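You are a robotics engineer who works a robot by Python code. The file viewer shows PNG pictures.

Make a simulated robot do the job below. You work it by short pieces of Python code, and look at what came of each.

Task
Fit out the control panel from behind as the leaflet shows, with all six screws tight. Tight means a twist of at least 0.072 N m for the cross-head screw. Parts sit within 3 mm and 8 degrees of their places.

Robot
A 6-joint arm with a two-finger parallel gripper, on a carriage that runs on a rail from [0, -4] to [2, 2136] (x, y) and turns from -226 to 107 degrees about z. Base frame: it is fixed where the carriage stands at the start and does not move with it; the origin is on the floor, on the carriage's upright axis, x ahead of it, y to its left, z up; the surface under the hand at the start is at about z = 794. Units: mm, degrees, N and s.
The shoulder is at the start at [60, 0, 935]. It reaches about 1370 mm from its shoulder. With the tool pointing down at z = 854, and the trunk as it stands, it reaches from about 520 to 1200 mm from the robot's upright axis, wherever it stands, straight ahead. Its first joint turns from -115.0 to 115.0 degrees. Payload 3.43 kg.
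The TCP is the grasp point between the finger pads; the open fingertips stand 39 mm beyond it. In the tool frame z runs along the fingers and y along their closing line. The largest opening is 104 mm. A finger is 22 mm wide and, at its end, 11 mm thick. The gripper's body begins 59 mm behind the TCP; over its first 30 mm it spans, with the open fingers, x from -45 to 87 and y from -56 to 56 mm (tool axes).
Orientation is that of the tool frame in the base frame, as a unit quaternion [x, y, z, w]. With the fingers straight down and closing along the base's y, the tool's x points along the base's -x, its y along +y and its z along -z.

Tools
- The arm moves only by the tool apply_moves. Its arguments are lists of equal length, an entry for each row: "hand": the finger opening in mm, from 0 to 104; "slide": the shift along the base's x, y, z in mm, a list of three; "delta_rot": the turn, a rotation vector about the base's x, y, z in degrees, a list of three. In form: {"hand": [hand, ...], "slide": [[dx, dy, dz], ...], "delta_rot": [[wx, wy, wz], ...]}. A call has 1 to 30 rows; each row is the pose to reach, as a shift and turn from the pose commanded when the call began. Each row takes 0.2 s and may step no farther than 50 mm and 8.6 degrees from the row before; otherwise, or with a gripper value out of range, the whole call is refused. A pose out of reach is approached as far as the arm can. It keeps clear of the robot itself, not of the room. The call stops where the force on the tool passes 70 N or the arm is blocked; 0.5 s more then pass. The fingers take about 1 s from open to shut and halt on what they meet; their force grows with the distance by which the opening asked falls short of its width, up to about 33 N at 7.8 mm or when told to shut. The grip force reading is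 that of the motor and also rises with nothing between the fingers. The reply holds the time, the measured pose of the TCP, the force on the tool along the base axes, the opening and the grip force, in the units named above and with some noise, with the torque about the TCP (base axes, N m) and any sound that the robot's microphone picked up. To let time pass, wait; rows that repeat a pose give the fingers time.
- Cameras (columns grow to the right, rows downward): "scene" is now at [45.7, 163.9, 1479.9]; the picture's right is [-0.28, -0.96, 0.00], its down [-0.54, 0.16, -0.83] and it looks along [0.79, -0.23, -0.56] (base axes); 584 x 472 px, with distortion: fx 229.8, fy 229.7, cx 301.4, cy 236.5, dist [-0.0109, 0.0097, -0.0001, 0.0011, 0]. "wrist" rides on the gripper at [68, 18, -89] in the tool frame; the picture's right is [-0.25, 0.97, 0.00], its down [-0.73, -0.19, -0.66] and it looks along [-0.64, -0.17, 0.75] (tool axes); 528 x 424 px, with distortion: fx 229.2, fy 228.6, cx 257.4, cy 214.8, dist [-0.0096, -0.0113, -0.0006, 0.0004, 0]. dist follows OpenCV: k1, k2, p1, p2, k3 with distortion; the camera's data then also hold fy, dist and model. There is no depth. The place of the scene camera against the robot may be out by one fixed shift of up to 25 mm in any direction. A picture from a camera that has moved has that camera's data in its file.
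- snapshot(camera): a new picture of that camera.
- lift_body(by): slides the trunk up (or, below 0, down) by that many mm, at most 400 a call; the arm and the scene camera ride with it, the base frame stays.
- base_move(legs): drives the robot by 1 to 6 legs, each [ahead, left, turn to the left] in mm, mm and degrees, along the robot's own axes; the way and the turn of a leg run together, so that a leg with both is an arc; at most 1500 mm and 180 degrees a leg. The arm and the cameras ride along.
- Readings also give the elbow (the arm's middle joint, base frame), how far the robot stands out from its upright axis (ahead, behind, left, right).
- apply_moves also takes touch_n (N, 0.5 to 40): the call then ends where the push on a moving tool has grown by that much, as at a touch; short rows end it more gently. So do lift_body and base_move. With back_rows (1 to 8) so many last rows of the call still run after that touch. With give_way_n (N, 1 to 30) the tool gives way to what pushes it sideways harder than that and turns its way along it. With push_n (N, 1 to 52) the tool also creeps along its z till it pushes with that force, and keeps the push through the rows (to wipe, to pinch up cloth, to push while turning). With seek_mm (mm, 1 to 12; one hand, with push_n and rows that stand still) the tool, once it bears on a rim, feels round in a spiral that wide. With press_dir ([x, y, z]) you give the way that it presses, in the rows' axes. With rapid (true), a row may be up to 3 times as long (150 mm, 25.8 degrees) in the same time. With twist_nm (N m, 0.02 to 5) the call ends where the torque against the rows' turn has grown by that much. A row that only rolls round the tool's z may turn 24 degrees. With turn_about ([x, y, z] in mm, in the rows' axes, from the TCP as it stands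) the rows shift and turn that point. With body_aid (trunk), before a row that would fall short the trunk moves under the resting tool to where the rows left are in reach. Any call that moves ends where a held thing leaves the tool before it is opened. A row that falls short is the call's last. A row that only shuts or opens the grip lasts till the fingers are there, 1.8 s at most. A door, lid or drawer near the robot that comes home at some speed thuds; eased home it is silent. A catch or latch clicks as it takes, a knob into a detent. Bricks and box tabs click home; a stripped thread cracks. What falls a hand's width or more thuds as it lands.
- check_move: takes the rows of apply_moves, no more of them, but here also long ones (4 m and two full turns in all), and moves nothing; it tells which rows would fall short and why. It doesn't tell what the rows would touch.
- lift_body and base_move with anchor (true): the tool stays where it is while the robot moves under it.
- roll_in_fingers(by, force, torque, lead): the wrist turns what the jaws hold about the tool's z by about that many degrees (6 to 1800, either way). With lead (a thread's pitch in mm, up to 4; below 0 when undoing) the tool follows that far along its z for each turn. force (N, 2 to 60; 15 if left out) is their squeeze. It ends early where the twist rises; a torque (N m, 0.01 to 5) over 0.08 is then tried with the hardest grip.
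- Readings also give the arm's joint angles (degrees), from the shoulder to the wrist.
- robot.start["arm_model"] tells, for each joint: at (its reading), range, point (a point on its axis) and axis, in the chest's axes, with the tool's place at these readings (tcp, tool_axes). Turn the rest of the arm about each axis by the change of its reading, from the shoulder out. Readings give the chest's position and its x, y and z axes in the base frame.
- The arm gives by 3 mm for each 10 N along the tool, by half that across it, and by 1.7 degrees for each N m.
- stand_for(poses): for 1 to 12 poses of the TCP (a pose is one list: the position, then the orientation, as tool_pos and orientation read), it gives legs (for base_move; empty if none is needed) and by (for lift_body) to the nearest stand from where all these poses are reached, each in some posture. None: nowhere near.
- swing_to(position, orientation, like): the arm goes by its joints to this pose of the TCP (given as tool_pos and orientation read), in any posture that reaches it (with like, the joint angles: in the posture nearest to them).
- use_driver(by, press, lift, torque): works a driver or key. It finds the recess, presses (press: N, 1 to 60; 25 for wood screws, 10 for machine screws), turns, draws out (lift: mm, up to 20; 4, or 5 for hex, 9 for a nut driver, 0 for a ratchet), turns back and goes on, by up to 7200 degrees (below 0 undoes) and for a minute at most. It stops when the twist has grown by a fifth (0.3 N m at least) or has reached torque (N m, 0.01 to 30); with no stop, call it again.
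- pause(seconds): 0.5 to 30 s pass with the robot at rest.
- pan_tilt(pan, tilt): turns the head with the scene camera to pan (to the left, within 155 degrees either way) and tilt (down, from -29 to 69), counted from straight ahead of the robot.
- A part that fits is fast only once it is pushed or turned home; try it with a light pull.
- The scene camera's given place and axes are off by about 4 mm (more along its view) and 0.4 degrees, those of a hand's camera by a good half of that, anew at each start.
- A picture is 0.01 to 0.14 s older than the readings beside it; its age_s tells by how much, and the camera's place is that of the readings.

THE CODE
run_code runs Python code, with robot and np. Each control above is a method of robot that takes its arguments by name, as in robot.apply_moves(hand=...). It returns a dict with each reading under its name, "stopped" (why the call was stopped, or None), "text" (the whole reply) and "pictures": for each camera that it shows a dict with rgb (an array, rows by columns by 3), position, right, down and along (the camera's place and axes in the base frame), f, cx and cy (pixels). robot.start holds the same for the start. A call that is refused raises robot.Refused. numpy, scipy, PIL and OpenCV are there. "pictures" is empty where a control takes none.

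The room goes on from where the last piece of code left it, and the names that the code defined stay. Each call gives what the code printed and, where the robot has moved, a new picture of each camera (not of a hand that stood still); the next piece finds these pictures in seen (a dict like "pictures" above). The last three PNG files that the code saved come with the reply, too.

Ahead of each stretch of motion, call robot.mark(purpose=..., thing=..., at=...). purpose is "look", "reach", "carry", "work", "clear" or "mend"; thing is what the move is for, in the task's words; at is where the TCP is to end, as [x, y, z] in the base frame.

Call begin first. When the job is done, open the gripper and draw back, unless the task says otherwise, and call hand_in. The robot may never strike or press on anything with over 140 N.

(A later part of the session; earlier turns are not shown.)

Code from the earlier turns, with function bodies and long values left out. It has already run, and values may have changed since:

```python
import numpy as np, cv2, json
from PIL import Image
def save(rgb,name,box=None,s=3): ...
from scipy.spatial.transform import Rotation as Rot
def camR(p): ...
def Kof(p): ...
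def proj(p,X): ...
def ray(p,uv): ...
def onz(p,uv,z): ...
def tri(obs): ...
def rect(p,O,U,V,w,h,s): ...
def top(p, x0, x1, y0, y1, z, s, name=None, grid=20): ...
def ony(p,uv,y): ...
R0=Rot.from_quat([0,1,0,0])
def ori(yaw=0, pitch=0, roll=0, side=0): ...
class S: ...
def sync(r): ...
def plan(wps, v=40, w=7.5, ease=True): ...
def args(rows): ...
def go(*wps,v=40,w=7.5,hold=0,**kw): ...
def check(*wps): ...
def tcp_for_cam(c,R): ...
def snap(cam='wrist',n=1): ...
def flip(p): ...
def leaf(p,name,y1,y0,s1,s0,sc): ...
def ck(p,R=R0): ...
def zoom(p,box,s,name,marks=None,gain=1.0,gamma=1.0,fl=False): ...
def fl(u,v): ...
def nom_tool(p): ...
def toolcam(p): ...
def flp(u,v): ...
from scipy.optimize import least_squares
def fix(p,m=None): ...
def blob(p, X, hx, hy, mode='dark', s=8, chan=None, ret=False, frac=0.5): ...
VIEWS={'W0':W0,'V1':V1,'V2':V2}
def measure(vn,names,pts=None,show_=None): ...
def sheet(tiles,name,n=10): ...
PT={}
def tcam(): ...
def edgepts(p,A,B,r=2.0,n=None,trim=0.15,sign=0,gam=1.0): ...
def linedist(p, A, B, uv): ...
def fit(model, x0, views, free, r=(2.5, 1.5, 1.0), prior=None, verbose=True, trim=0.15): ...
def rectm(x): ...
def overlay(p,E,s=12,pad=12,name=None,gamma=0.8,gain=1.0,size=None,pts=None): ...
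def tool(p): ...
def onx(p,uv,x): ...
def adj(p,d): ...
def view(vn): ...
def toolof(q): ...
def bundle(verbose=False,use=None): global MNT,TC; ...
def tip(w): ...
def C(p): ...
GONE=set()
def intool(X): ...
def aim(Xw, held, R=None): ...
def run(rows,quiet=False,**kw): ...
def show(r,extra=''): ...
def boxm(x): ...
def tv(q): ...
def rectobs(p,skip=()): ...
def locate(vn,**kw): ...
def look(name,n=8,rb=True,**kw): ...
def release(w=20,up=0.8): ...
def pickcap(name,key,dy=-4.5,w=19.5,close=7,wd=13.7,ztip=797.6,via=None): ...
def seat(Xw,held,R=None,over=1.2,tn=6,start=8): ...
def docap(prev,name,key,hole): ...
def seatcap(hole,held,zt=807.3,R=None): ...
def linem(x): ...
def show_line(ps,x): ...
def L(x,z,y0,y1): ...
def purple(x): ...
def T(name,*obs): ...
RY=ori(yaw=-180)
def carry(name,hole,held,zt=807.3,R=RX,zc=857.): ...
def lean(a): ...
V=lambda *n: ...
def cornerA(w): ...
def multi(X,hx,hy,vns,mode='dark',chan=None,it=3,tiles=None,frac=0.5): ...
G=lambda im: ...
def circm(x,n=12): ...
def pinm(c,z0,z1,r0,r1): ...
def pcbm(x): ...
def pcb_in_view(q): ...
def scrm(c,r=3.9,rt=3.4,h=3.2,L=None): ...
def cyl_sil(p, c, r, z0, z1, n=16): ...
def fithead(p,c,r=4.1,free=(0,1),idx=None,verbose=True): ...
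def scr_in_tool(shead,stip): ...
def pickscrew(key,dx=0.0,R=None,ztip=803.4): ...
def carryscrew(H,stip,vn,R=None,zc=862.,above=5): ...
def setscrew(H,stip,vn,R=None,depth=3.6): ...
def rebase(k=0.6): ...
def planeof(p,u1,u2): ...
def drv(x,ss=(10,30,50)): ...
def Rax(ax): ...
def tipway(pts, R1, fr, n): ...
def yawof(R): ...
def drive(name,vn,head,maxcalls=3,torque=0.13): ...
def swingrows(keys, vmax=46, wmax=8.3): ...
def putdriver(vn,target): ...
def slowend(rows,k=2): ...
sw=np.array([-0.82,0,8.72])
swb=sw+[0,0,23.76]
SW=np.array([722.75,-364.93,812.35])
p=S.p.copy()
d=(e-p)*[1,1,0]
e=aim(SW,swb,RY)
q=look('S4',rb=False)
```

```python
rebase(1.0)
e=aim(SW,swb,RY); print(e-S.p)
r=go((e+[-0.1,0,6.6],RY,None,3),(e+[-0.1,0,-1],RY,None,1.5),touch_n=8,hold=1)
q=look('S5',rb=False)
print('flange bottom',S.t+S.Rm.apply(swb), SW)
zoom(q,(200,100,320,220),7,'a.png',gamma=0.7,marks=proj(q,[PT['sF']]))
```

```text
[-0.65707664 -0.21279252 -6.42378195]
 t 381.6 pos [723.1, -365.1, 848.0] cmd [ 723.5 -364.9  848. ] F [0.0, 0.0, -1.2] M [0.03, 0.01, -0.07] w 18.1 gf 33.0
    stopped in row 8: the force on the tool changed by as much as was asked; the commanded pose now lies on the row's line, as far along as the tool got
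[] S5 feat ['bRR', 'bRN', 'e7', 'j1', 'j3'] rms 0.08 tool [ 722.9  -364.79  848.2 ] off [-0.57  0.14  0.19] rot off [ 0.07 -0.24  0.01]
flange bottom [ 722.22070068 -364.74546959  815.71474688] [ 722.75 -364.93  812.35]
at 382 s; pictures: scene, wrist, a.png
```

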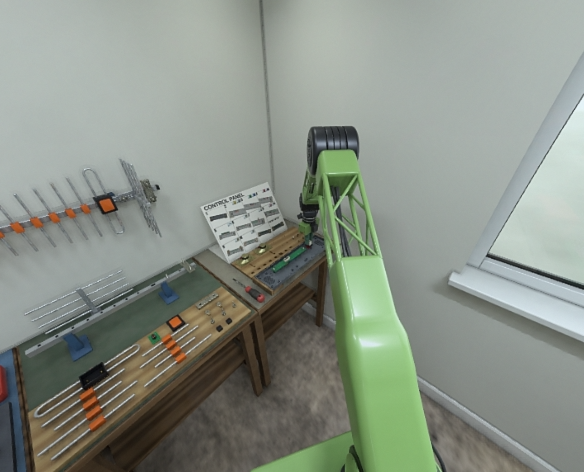

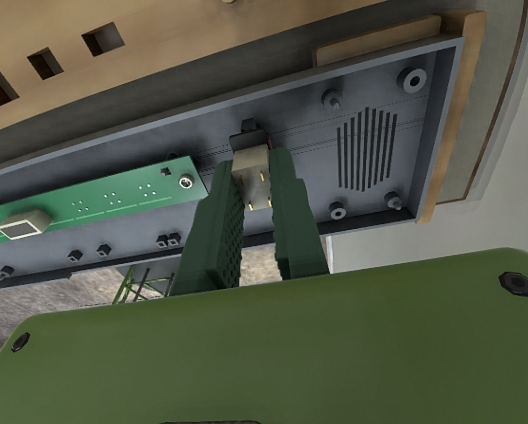

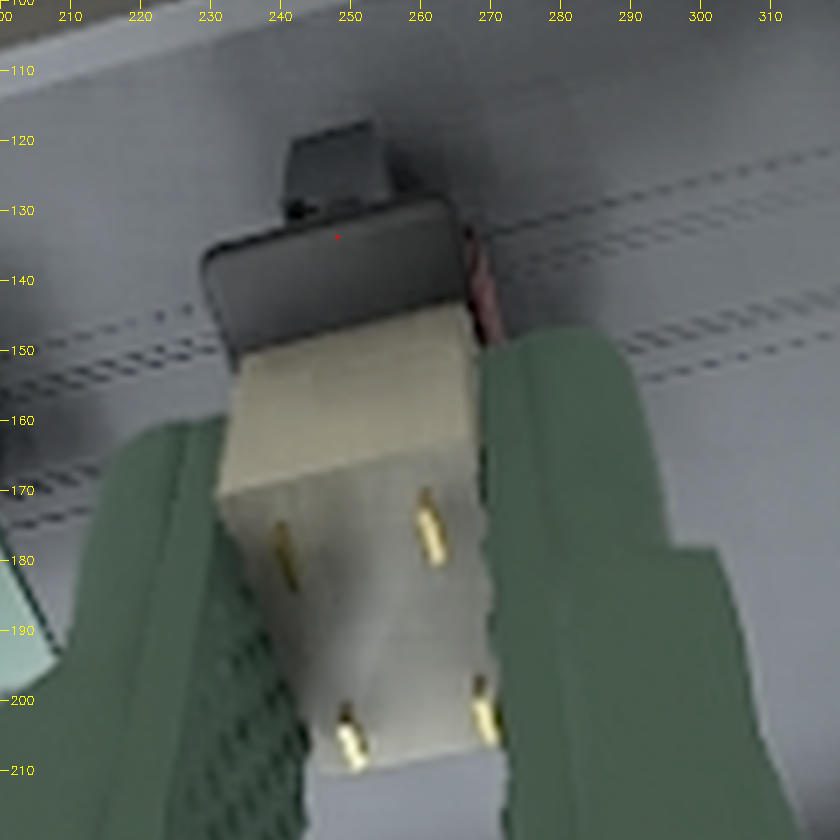

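```python
robot.mark(purpose='work',thing='switch',at=[float(x) for x in e])
r=go((None,None,None),hold=5,push_n=28)
q=look('S6',rb=False)
print('flange bottom',S.t+S.Rm.apply(swb), SW)
cs=fit(rectm,[*(S.t+S.Rm.apply(sw)),90,17.79,25.78],[(q,[1,2,3])],[0,1,2]); print(intool(cs[:3]))
zoom(q,(200,100,320,220),7,'a.png',gamma=0.7,marks=proj(q,[PT['sF']]))
```

```text
t 382.9 pos [722.9, -364.8, 843.6] cmd [ 723.5 -364.9  843.4] F [-0.7, 2.1, 26.9] M [0.08, 0.13, -0.02] w 18.1 gf 32.9
    mean force: [-0.37, 1.57, 18.23] | heard: snap
[] S6 feat ['bRR', 'bRN', 'e7', 'j1', 'j3', 'j4'] rms 0.08 tool [ 723.14 -364.71  844.08] off [-0.33  0.24  0.67] rot off [-0.08 -0.13  0.02]
flange bottom [ 722.39115798 -364.75020584  811.60025056] [ 722.75 -364.93  812.35]
fit [722.0, -364.09, 835.2, 90.0, 17.79, 25.78] rms 0.14 n 54
[-1.15635925 -0.62290778  8.87488956]
at 383 s; pictures: scene, wrist, a.png
```

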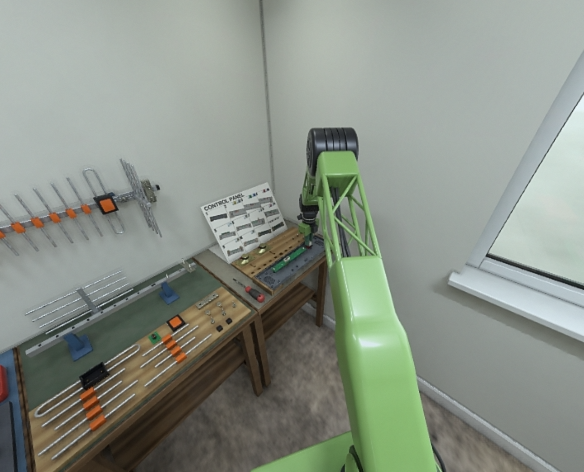

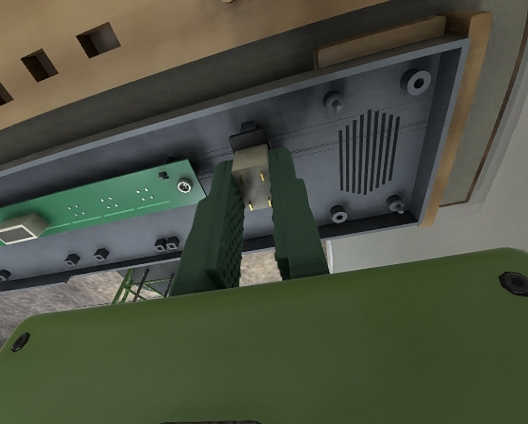

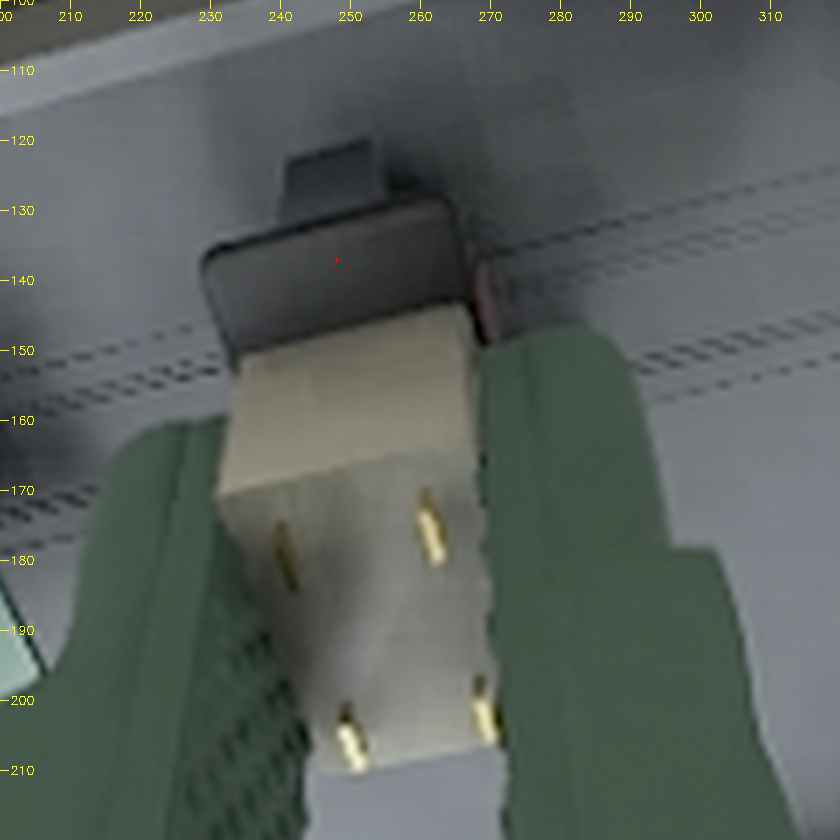

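```python
r=go((S.p+[0,0,4],None,None,2),hold=1)
print(r['text'])
```

```text
t 383.6 pos [722.9, -364.8, 843.6] cmd [ 723.5 -364.9  847.4] F [-0.3, 0.6, 18.6] M [0.03, 0.28, -0.12] w 18.1 gf 33.2
t: 383.6
tool_pos: [722.9, -364.8, 843.6]
orientation: [1.0, 0.0, 0.001, 0.0]
wrist_force: [-0.3, 0.6, 18.6]
moment: [0.03, 0.28, -0.12]
grip_width: 18.1
gripper_force: 33.2
joint angles: [9.7, 53.4, 0.0, 84.8, 0.0, 41.9, 136.9]
elbow: [474.7, -130.0, 1368.7]
joints allow a turn about the tool's z of: [30.0, -310.0]
trunk travel left (down, up): [-610.0, 380.0]
robot x, y, heading: [-1.2, 298.5, -33.2]
stands out: [1061.0, 1249.0, 1801.0, 519.0]
chest position: [0.7, 299.9, 995.1]
chest axes: [[0.8348, -0.5505, 0.0008], [0.5505, 0.8348, -0.0002], [-0.0006, 0.0006, 1.0]]
head pan, tilt: [-16.3, 34.3]
at 384 s; pictures: scene, wrist
```

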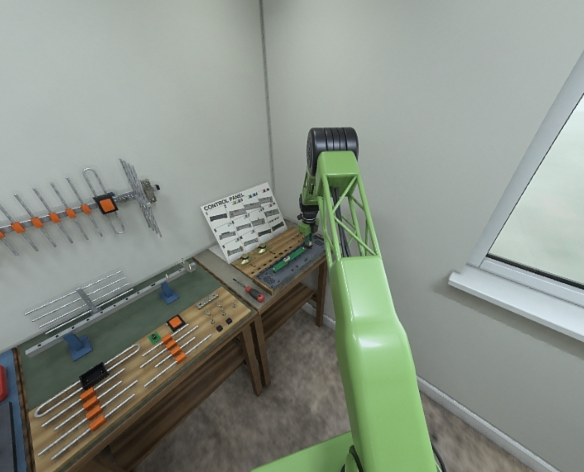

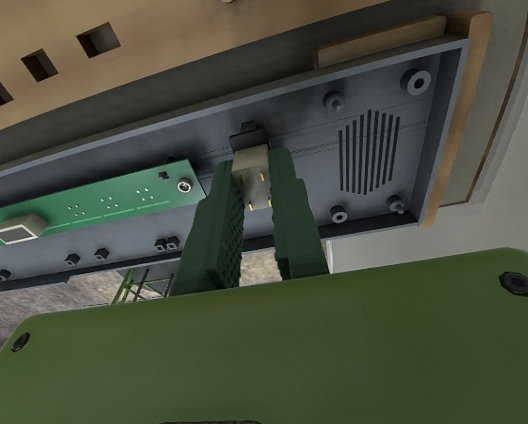

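```python
r=go((S.p+[0,0,6.8],None,None,3.5),hold=2)
q=look('S7',rb=False)
print('flange bottom',S.t+S.Rm.apply(swb), SW)
```

```text
t 384.5 pos [722.9, -364.8, 843.6] cmd [ 723.5 -364.9  854.2] F [1.3, -0.1, 2.1] M [0.03, 0.06, -0.08] w 18.1 gf 32.9
    mean force: [-0.03, 0.46, 2.75]
[] S7 feat ['bRR', 'bRN', 'e7', 'j2', 'j3', 'j4'] rms 0.09 tool [ 723.14 -364.8   844.1 ] off [ -0.33   0.14 -10.11] rot off [ 0.05 -0.11  0.02]
flange bottom [ 722.38007254 -364.7729344   811.62126629] [ 722.75 -364.93  812.35]
at 385 s; pictures: scene, wrist
```

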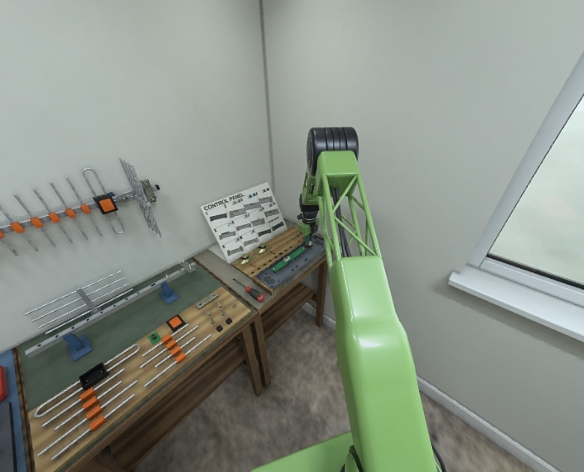

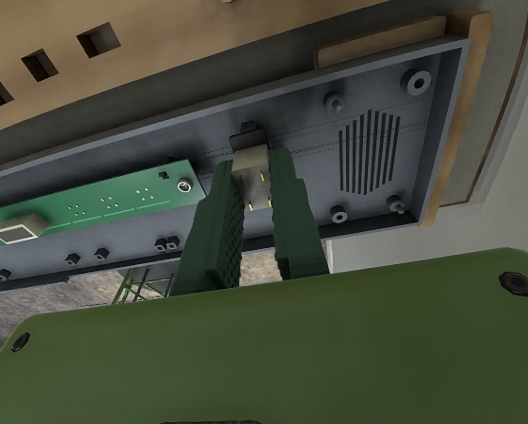

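```python
r=go((S.p+[0,0,2.6],None,None,3.5),hold=2)
q=look('S8',rb=False)
print('flange bottom',S.t+S.Rm.apply(swb), SW)
```

```text
t 385.2 pos [722.9, -364.9, 843.7] cmd [ 723.5 -364.9  856.8] F [-0.1, -0.5, -2.7] M [0.0, -0.02, -0.06] w 18.1 gf 32.8
    mean force: [0.76, 0.45, -2.85]
[] S8 feat ['bRR', 'bRN', 'e7', 'j2', 'j3', 'j4'] rms 0.08 tool [ 723.14 -364.78  844.11] off [ -0.32   0.16 -12.7 ] rot off [ 0.05 -0.1   0.02]
flange bottom [ 722.37954591 -364.75577277  811.63125488] [ 722.75 -364.93  812.35]
at 385 s; pictures: scene, wrist
```

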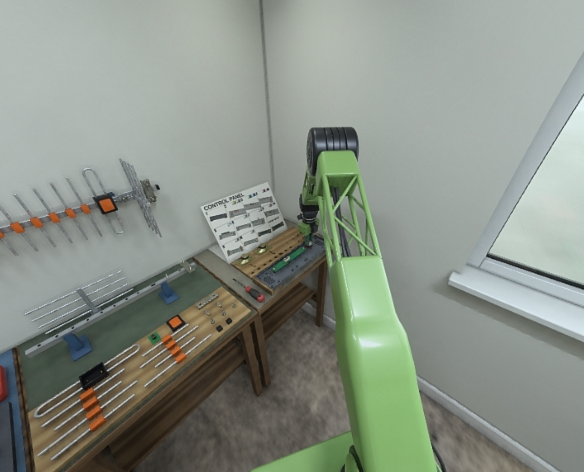

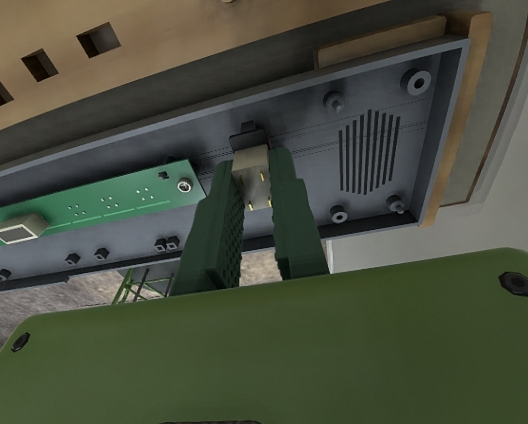

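```python
S.p=S.t+[0,0,1.0]
GONE|={'sF','sN'}
print(list(VIEWS.keys()))
tiles=[]
for n in VIEWS:
    try: p=view(n)
    except Exception as ex: continue
    u=proj(p,[[828,-518,792]])[0]
    if 10<u[0]<518 and 10<u[1]<300:
        d=np.linalg.norm(p['position']-[828,-518,792])
        print(n,u.round(0),round(d),p['position'].round(0))
```

```text
['W0', 'V1', 'V2', 'L3', 'V3', 'G1', 'P1', 'P1b', 'A1', 'G2a', 'G2', 'P2', 'P2b', 'P2c', 'Gyellow', 'Ph3', 'Ph3b', 'Gblue2', 'Ph4', 'Sh4', 'Gblue1', 'Ph5', 'Sh5', 'Ggreen', 'Ph6', 'Sh6', 'Gred', 'Phr', 'Shr', 'X1', 'X2', 'X3', 'X4', 'X5', 'X6', 'X7', 'X8', 'X9', 'X10', 'Gpur', 'Ph7', 'Sh7', 'B0', 'B1', 'B2', 'B3', 'K0', 'K1', 'K2', 'K2b', 'K3', 'K4', 'K5', 'K6', 'K7', 'Ksa', 'K8', 'K9', 'K10', 'K11', 'D0', 'D1', 'D2', 'D3', 'D4', 'D5', 'D6', 'D7', 'D8', 'D9', 'Dr0', 'Dr1', 'D10', 'D11', 'D12', 'S0', 'S1', 'S2', 'S3', 'S4', 'S5', 'S6', 'S7', 'S8']
W0 [ 69. 211.] 586 [ 641.  -82. 1136.]
V1 [156. 166.] 285 [ 701. -405. 1020.]
V2 [356. 275.] 346 [ 765. -229.  971.]
K4 [391. 284.] 308 [ 740. -259.  934.]
K5 [394. 290.] 304 [ 740. -260.  927.]
K6 [394. 288.] 305 [ 740. -259.  928.]
K7 [389. 279.] 312 [ 740. -258.  940.]
Ksa [324. 289.] 243 [ 814. -307.  913.]
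D6 [348. 276.] 557 [ 743.  -51. 1084.]
D8 [435. 249.] 537 [ 763.  -63. 1071.]
D9 [351. 203.] 399 [ 740. -258. 1081.]
Dr1 [183. 218.] 396 [ 668. -286. 1070.]
at 385 s; pictures: none, as the robot has not moved
```

```python
def crop(p,X,h,size=600,gamma=0.75,marks=None):
    u=proj(p,[X])[0]; im=zoom(p,(u[0]-h,u[1]-h,u[0]+h,u[1]+h),size/(2*h)+1e-6,None,gamma=gamma,marks=marks); return cv2.resize(im,(size,size))
C=[850,-508,790]
sheet([crop(view(n),C,h) for n,h in (('V1',60),('D9',40),('Dr1',45),('W0',32))],'a.png',n=2)
sheet([crop(view(n),[830,-518,790],h) for n,h in (('V1',28),('D9',22),('Dr1',22),('V2',22))],'b.png',n=2)
Image.fromarray(view('V1')['rgb']).resize((1056,848),Image.BICUBIC).save('c.png')
```

```text
at 385 s; pictures: a.png, b.png, c.png
```

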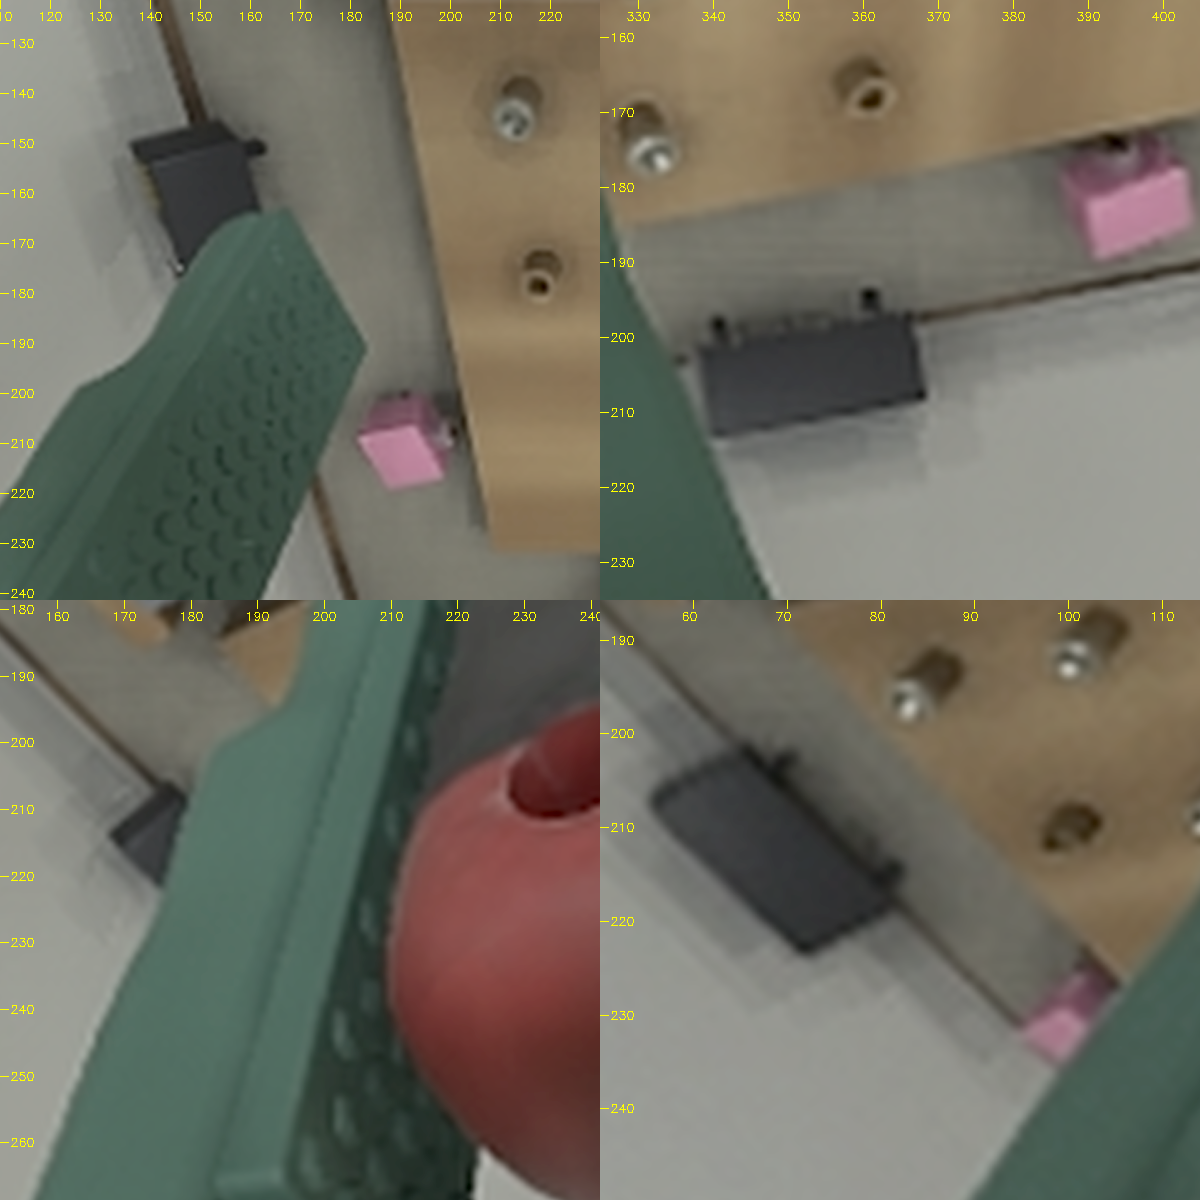

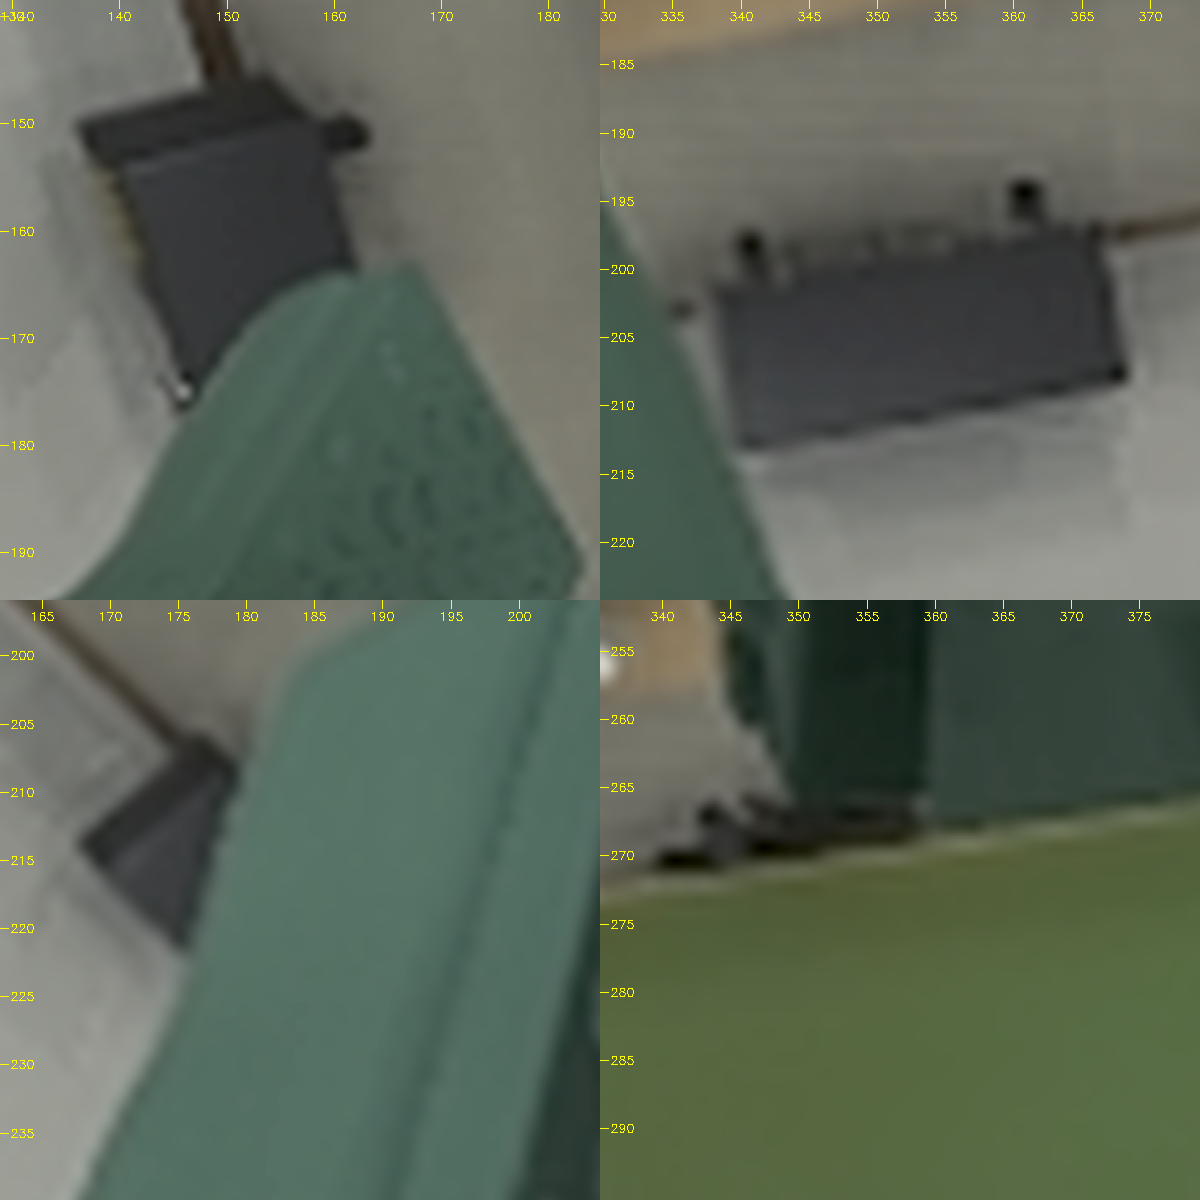

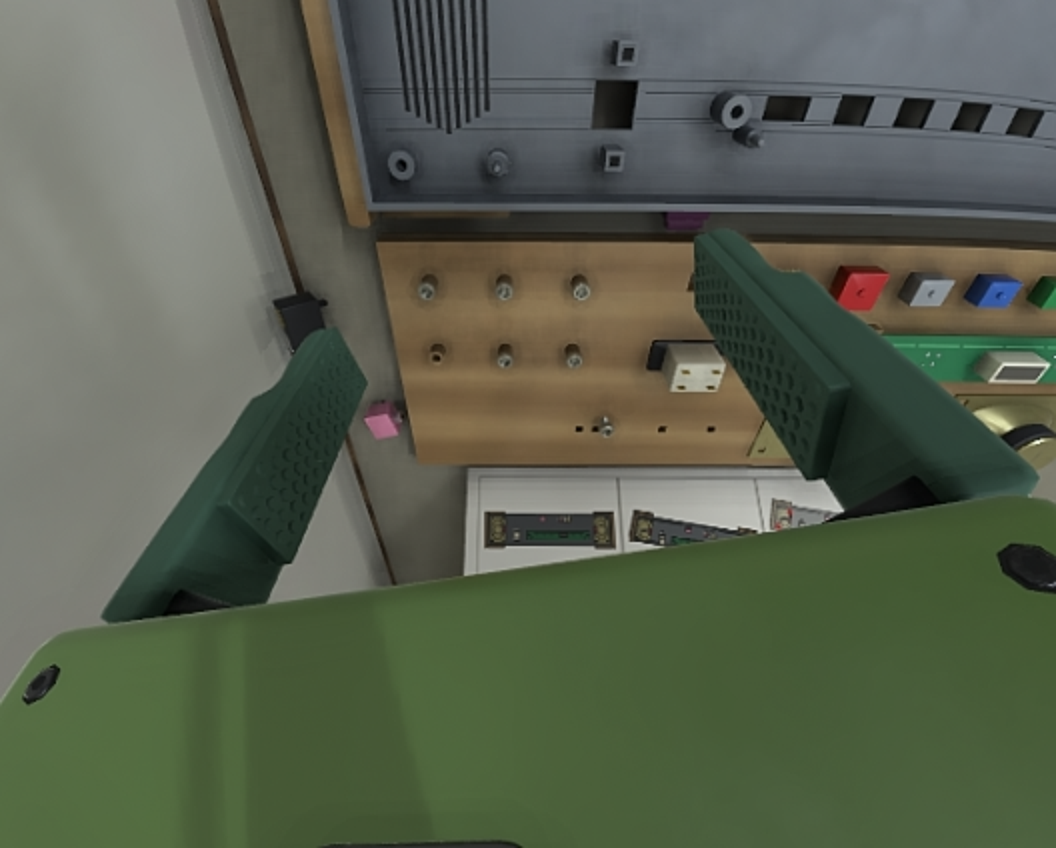

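```python
def RW(b,yaw=-90): return ori(yaw=0)*R0.inv()*Rot.from_euler('x',-b,degrees=True)*ori(yaw=yaw)
print(RW(25).as_matrix().round(3))
pre=np.array([828,-506,814.7])-RW(25).apply([0,0,48]); print(pre)
wps=[(S.p+[0,0,-1],None,30),(S.p+[0,0,34],None,40,18),([765,-400,885],ori(yaw=-140),52),([815,-462,872],RW(17,-97),58),(pre,RW(25),58,20)]
check(*wps)
```

```text
[[-0.     1.     0.   ]
 [ 0.906  0.    -0.423]
 [-0.423 -0.    -0.906]]
[ 828.         -485.71432344  858.20277378]
every row is in reach
at 385 s; pictures: scene, wrist
```

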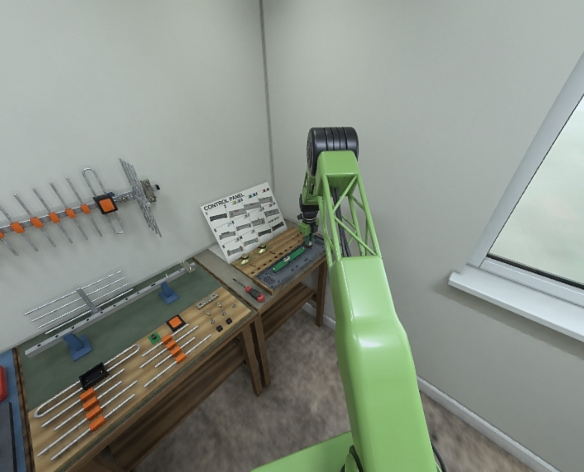

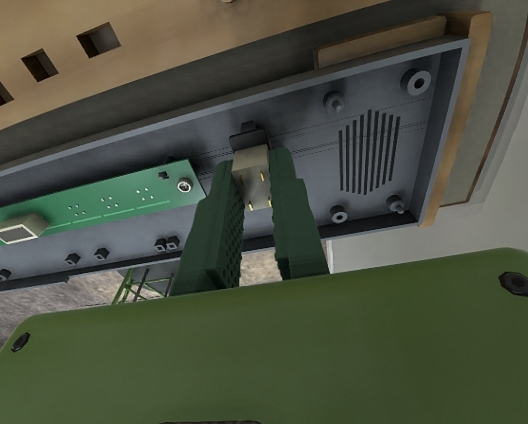

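```python
robot.mark(purpose='clear',thing='switch',at=[float(x) for x in S.p+[0,0,34]])
r=go((S.p+[0,0,-1],None,30),(S.p+[0,0,34],None,36,18),quiet=True)
robot.mark(purpose='reach',thing='triple jack',at=[828,-506,815])
r=go(([815,-450,880],ori(yaw=-150),52),v=45)
q=look('J0')
sheet([crop(q,[828,-518,790],45),crop(q,[888,-493,790],35)],'a.png',n=2)
```

```text
t 387.6 pos [815.0, -449.8, 878.6] cmd [ 815. -450.  880.] F [0.2, -0.2, -0.4] M [0.01, -0.03, 0.0] w 52.1 gf 0.1
[] J0 feat ['bRR', 'e8'] rms 0.04 tool [ 815.69 -449.79  879.75] off [ 0.69  0.21 -0.25] rot off [0.28 0.4  0.1 ]
at 388 s; pictures: scene, wrist, a.png
```

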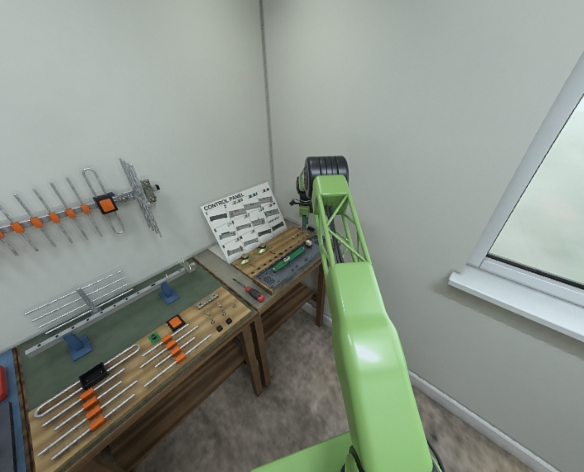

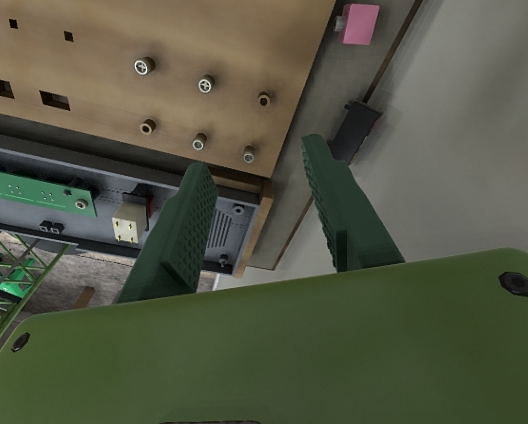

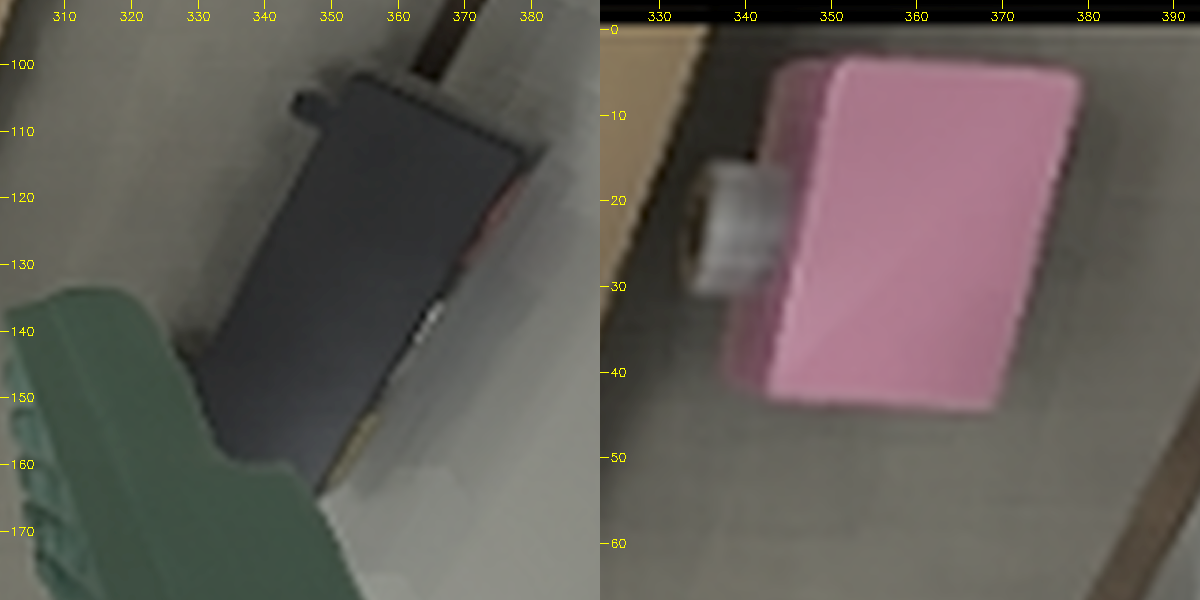

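```python
def rcaR(yaw,a,roll=0): 
    # block axes: X long (toward red end), Y back, Z up ; a = tilt forward
    return Rot.from_euler('z',yaw,degrees=True)*Rot.from_euler('y',roll,degrees=True)*Rot.from_euler('x',a,degrees=True)
def rcaC(x):
    R=rcaR(*x[3:6]); L,D,H=x[6:9]
    return {(i,j,k):np.array(x[:3])+R.apply([i*L/2,j*D/2,k*H/2]) for i in (1,-1) for j in (1,-1) for k in (1,-1)}
def rcam(x):
    C=rcaC(x); E=[]
    for j,k in ((1,1),(1,-1),(-1,1),(-1,-1)): E.append((C[-1,j,k],C[1,j,k]))   #0 back top,1 back bottom,2 front top,3 front bottom
    for i in (1,-1):
        E+=[(C[i,1,1],C[i,1,-1]),(C[i,-1,1],C[i,-1,-1]),(C[i,1,1],C[i,-1,1]),(C[i,1,-1],C[i,-1,-1])]  # 4 back,5 front,6 top,7 bottom (red end); 8..11 yellow end
    return E
obs=[('J0',(1,1,-1),(353,101.3)),('J0',(1,1,1),(379,114.5)),('J0',(1,-1,1),(382,112)),
     ('V1',(-1,1,1),(140,154)),('V1',(-1,1,-1),(158.5,149.8)),('V1',(-1,-1,1),(136,150)),('V1',(-1,-1,-1),(154,145.6)),
     ('D9',(-1,1,1),(340.3,213.2)),('D9',(1,1,1),(368.2,208.3)),('D9',(1,1,-1),(366.3,196.8)),('D9',(-1,1,-1),(338,201.5)),
     ('W0',(1,1,1),(72.3,223.8)),('W0',(1,1,-1),(81.5,218.3)),('Dr1',(-1,1,1),(170.3,215.8)),('Dr1',(-1,-1,1),(167.7,213.8))]
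VV={n:view(n) for n in ('J0','V1','D9','W0','Dr1')}
f=lambda x:np.concatenate([proj(VV[n],rcaC(x)[k])[0]-u for n,k,u in obs])
s=least_squares(f,[828,-520,794,0,50,0,44,10,20]); xb=s.x; print(xb.round(2),s.fun.round(1))
for k,v in rcaC(xb).items(): print(k,v.round(1))
sheet([overlay(VV[n],rcam(xb),size=500,pad=10) for n in ('J0','V1','D9','W0')],'a.png',n=2)
print(onz(VV['J0'],[[367,90],[371,92],[400,40],[405,40]],780.2))
```

```text
[ 8.3043e+02 -5.2208e+02  7.9140e+02 -5.3000e-01  5.2300e+01 -7.3000e-01
  4.2410e+01  1.2860e+01  1.9410e+01] [ 0.3  0.4 -0.6 -0.8  0.3  0.2 -0.2  0.3 -0.1 -0.4  0.2 -0.   0.4 -0.2
  0.1 -0.2 -0.2  0.2 -0.2 -0.4  0.5 -0.3 -0.5  0.2 -0.2  0.5 -0.9  0.3
  0.  -0.2]
(1, 1, 1) [ 851.5 -526.   802.7]
(1, 1, -1) [ 851.7 -510.7  790.8]
(1, -1, 1) [ 851.5 -533.9  792.5]
(1, -1, -1) [ 851.8 -518.5  780.6]
(-1, 1, 1) [ 809.1 -525.6  802.1]
(-1, 1, -1) [ 809.3 -510.3  790.3]
(-1, -1, 1) [ 809.1 -533.5  792. ]
(-1, -1, -1) [ 809.4 -518.1  780.1]
[[ 860.02191911 -520.74958318  780.2       ]
 [ 859.66482377 -524.32895646  780.2       ]
 [ 892.48175225 -524.90511212  780.2       ]
 [ 893.45068753 -528.0555467   780.2       ]]
at 388 s; pictures: a.png
```

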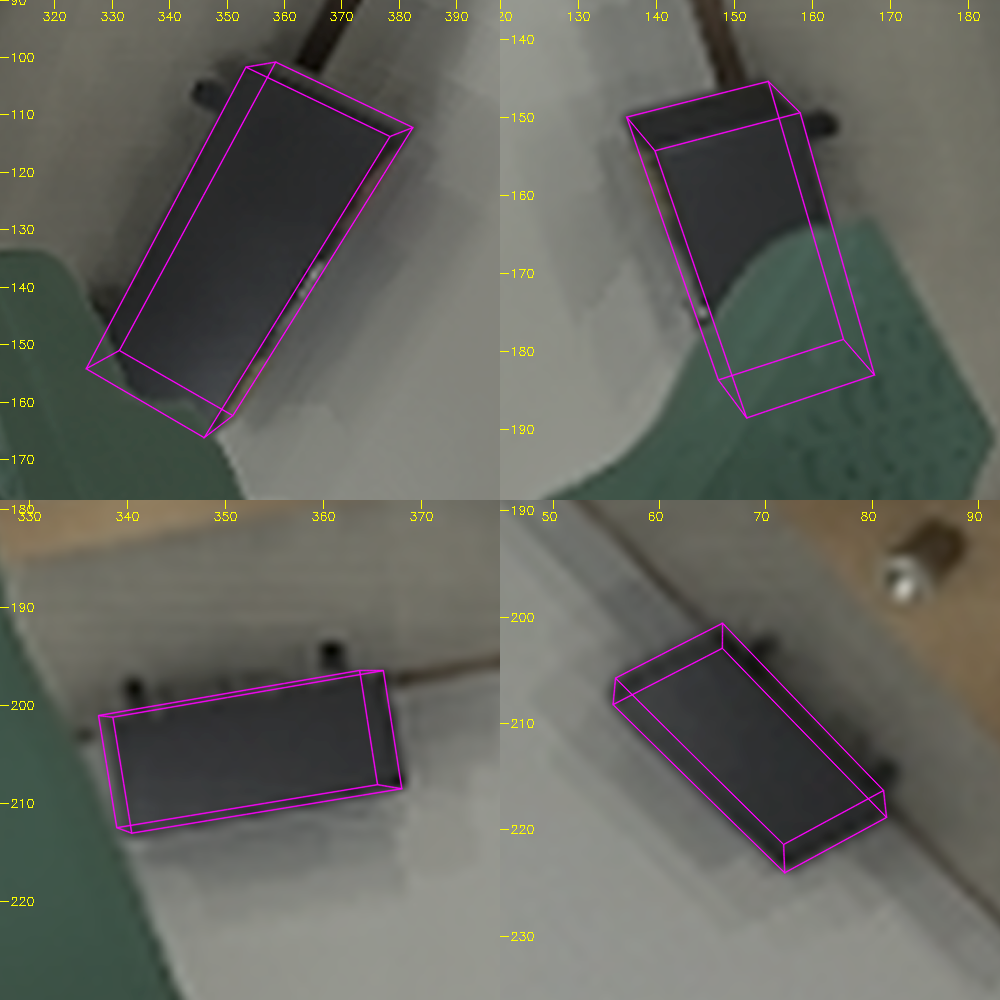

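```python
RJ=RW(25,-90.5); zt=RJ.apply([0,0,1])
gj=np.array([830.4,-521,786.3])-tip(52)*zt; pre=gj-32*zt; print(gj,pre)
r=go(([826,-474,868],RW(14,-108),52),(pre,RJ,52,20),v=40)
q=look('J1')
Image.fromarray(q['rgb']).resize((1056,848),Image.BICUBIC).save('b.png')
overlay(q,rcam(xb),size=800,pad=25,name='a.png',gamma=0.65)
```

```text
[ 830.4        -508.37820978  813.36751648] [ 830.4        -494.8544254   842.36936566]
 t 389.7 pos [828.9, -495.1, 841.2] cmd [ 830.4 -494.9  842.4] F [0.8, -0.4, -1.1] M [-0.03, -0.02, 0.02] w 52.1 gf 0.0
[] J1 feat ['bRR'] rms 0.01 tool [ 829.69 -495.22  842.09] off [-0.71 -0.36 -0.28] rot off [ 0.21 -0.07  0.06]
at 390 s; pictures: scene, wrist, b.png, a.png
```

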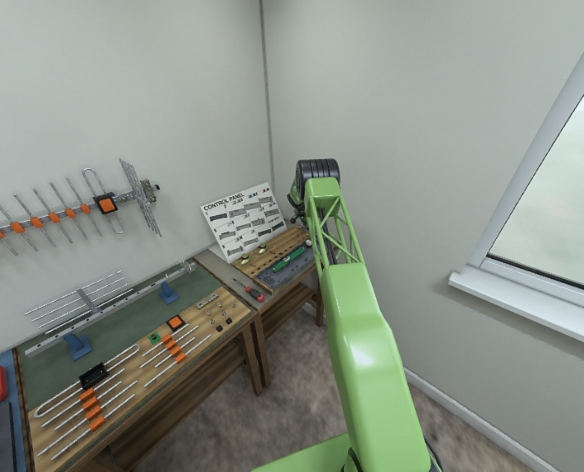

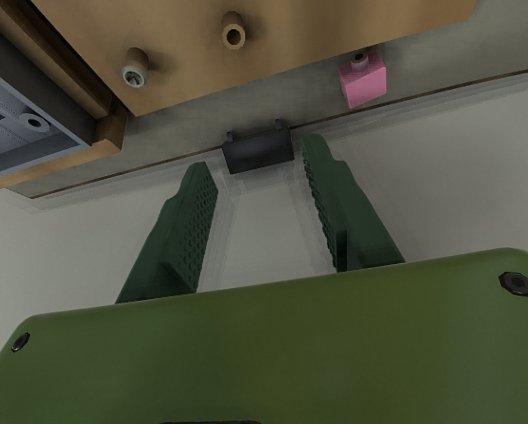

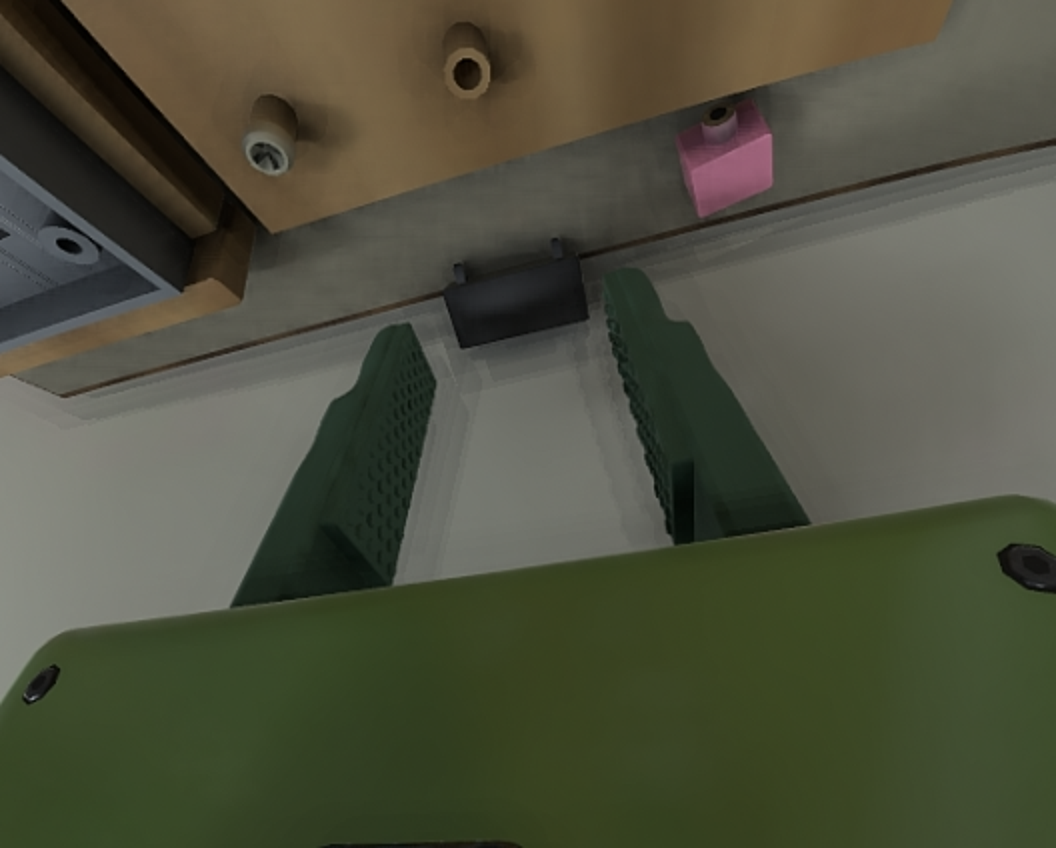

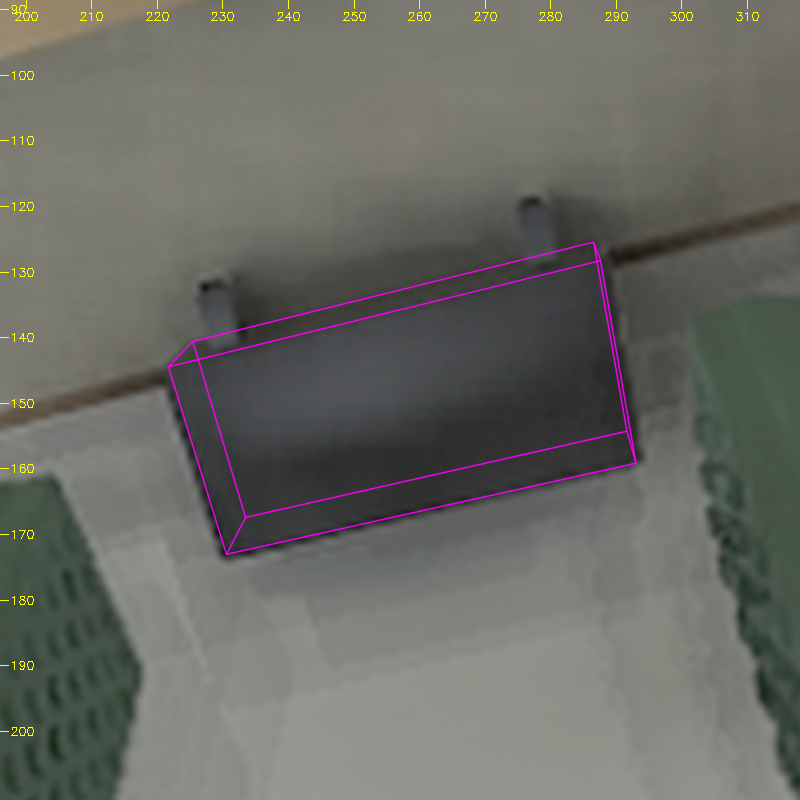

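```python
xb2=fit(rcam,xb,[(q,[0,4,8,3])],[0,1,3,6]); print(intool(xb2[:3]))
gj2=gj+[xb2[0]-830.4,xb2[1]-xb[1],0]; print(gj2)
r=go((gj2-8*zt,RJ,52,8),(gj2,RJ,52,3),touch_n=3)
q=look('J2',rb=False)
xb3=fit(rcam,xb2,[(q,[0,3,4,8])],[0,1]); print(intool(xb3[:3]))
overlay(q,rcam(xb2),size=800,pad=25,name='a.png',gamma=0.65)
```

```text
fit [830.4, -522.33, 791.4, 0.48, 52.3, -0.73, 44.12, 12.86, 19.41] rms 0.49 n 129
[-3.353956    0.64917702 57.38836009]
[ 830.40365161 -508.63043909  813.36751648]
 t 391.6 pos [830.5, -509.4, 812.7] cmd [ 830.4 -508.6  813.4] F [0.0, -0.1, -0.5] M [-0.03, 0.03, 0.0] w 52.1 gf 0.0
[] J2 feat [] rms None tool [ 829.92 -509.3   812.99] off [-0.48 -0.67 -0.38] rot off [ 0.21 -0.11 -0.11]
fit [829.92, -522.06, 791.4, 0.48, 52.3, -0.73, 44.12, 12.86, 19.41] rms 0.57 n 157
[-2.52571025e+00  4.98998026e-03  2.49534969e+01]
at 392 s; pictures: scene, wrist, a.png
```

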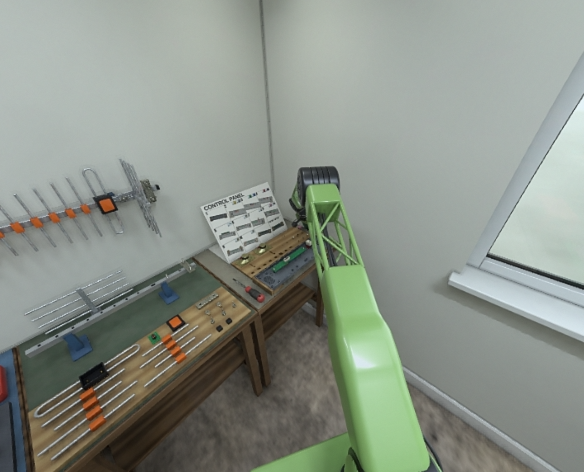

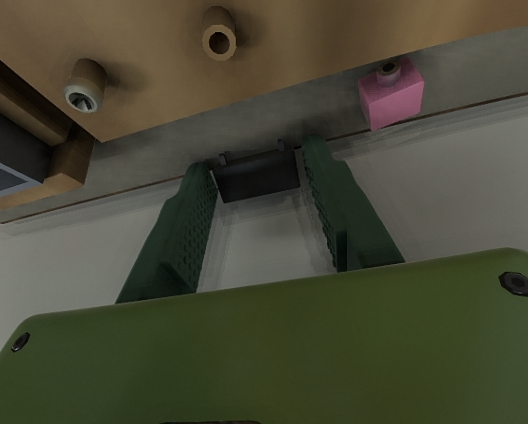

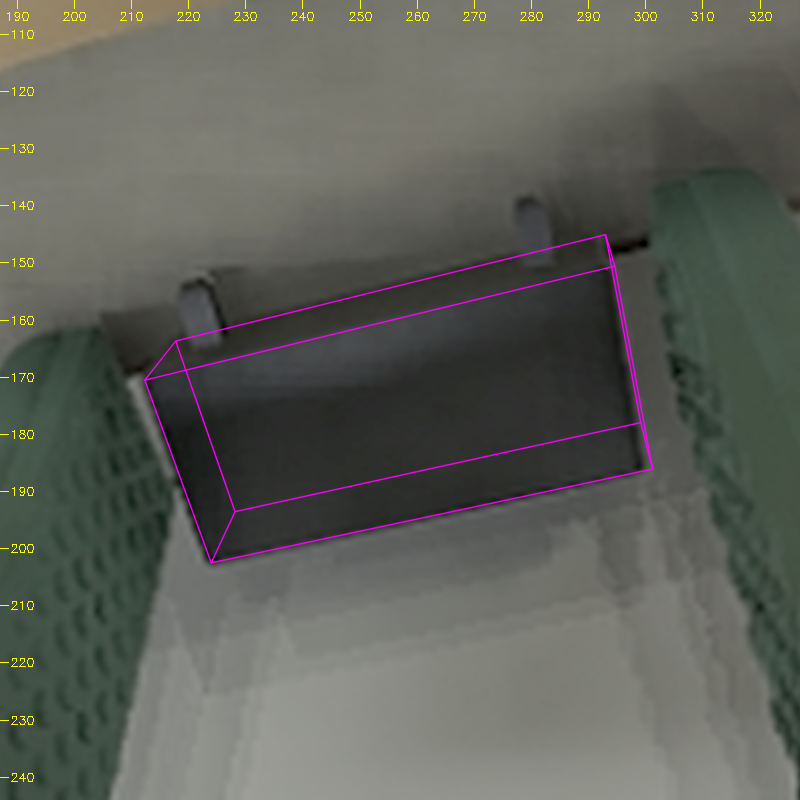

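```python
r=go((None,None,0))
print(r['grip_width'])
if 38<r['grip_width']<48:
    robot.mark(purpose='carry',thing='triple jack',at=[695,-130,830])
    r=go((S.p+[0,4,10],None,None,5),(S.p+[0,18,40],None,None,15))
q=look('J3',rb=False)
zoom(q,(190,110,330,240),6,'a.png',gamma=0.65)
```

```text
t 392.6 pos [830.5, -509.4, 812.8] cmd [ 830.4 -508.6  813.4] F [0.6, 0.3, -0.3] M [0.03, -0.02, 0.02] w 44.3 gf 32.8
    mean force: [-0.1, 0.05, 0.06]
44.3
 t 394.3 pos [831.2, -490.2, 852.3] cmd [ 830.4 -490.6  853.4] F [1.0, -0.7, 0.0] M [0.01, 0.01, 0.0] w 44.3 gf 32.6
[] J3 feat ['bRR'] rms 0.01 tool [ 830.75 -490.73  853.59] off [ 0.34 -0.1   0.22] rot off [ 0.12 -0.08 -0.05]
at 394 s; pictures: scene, wrist, a.png
```

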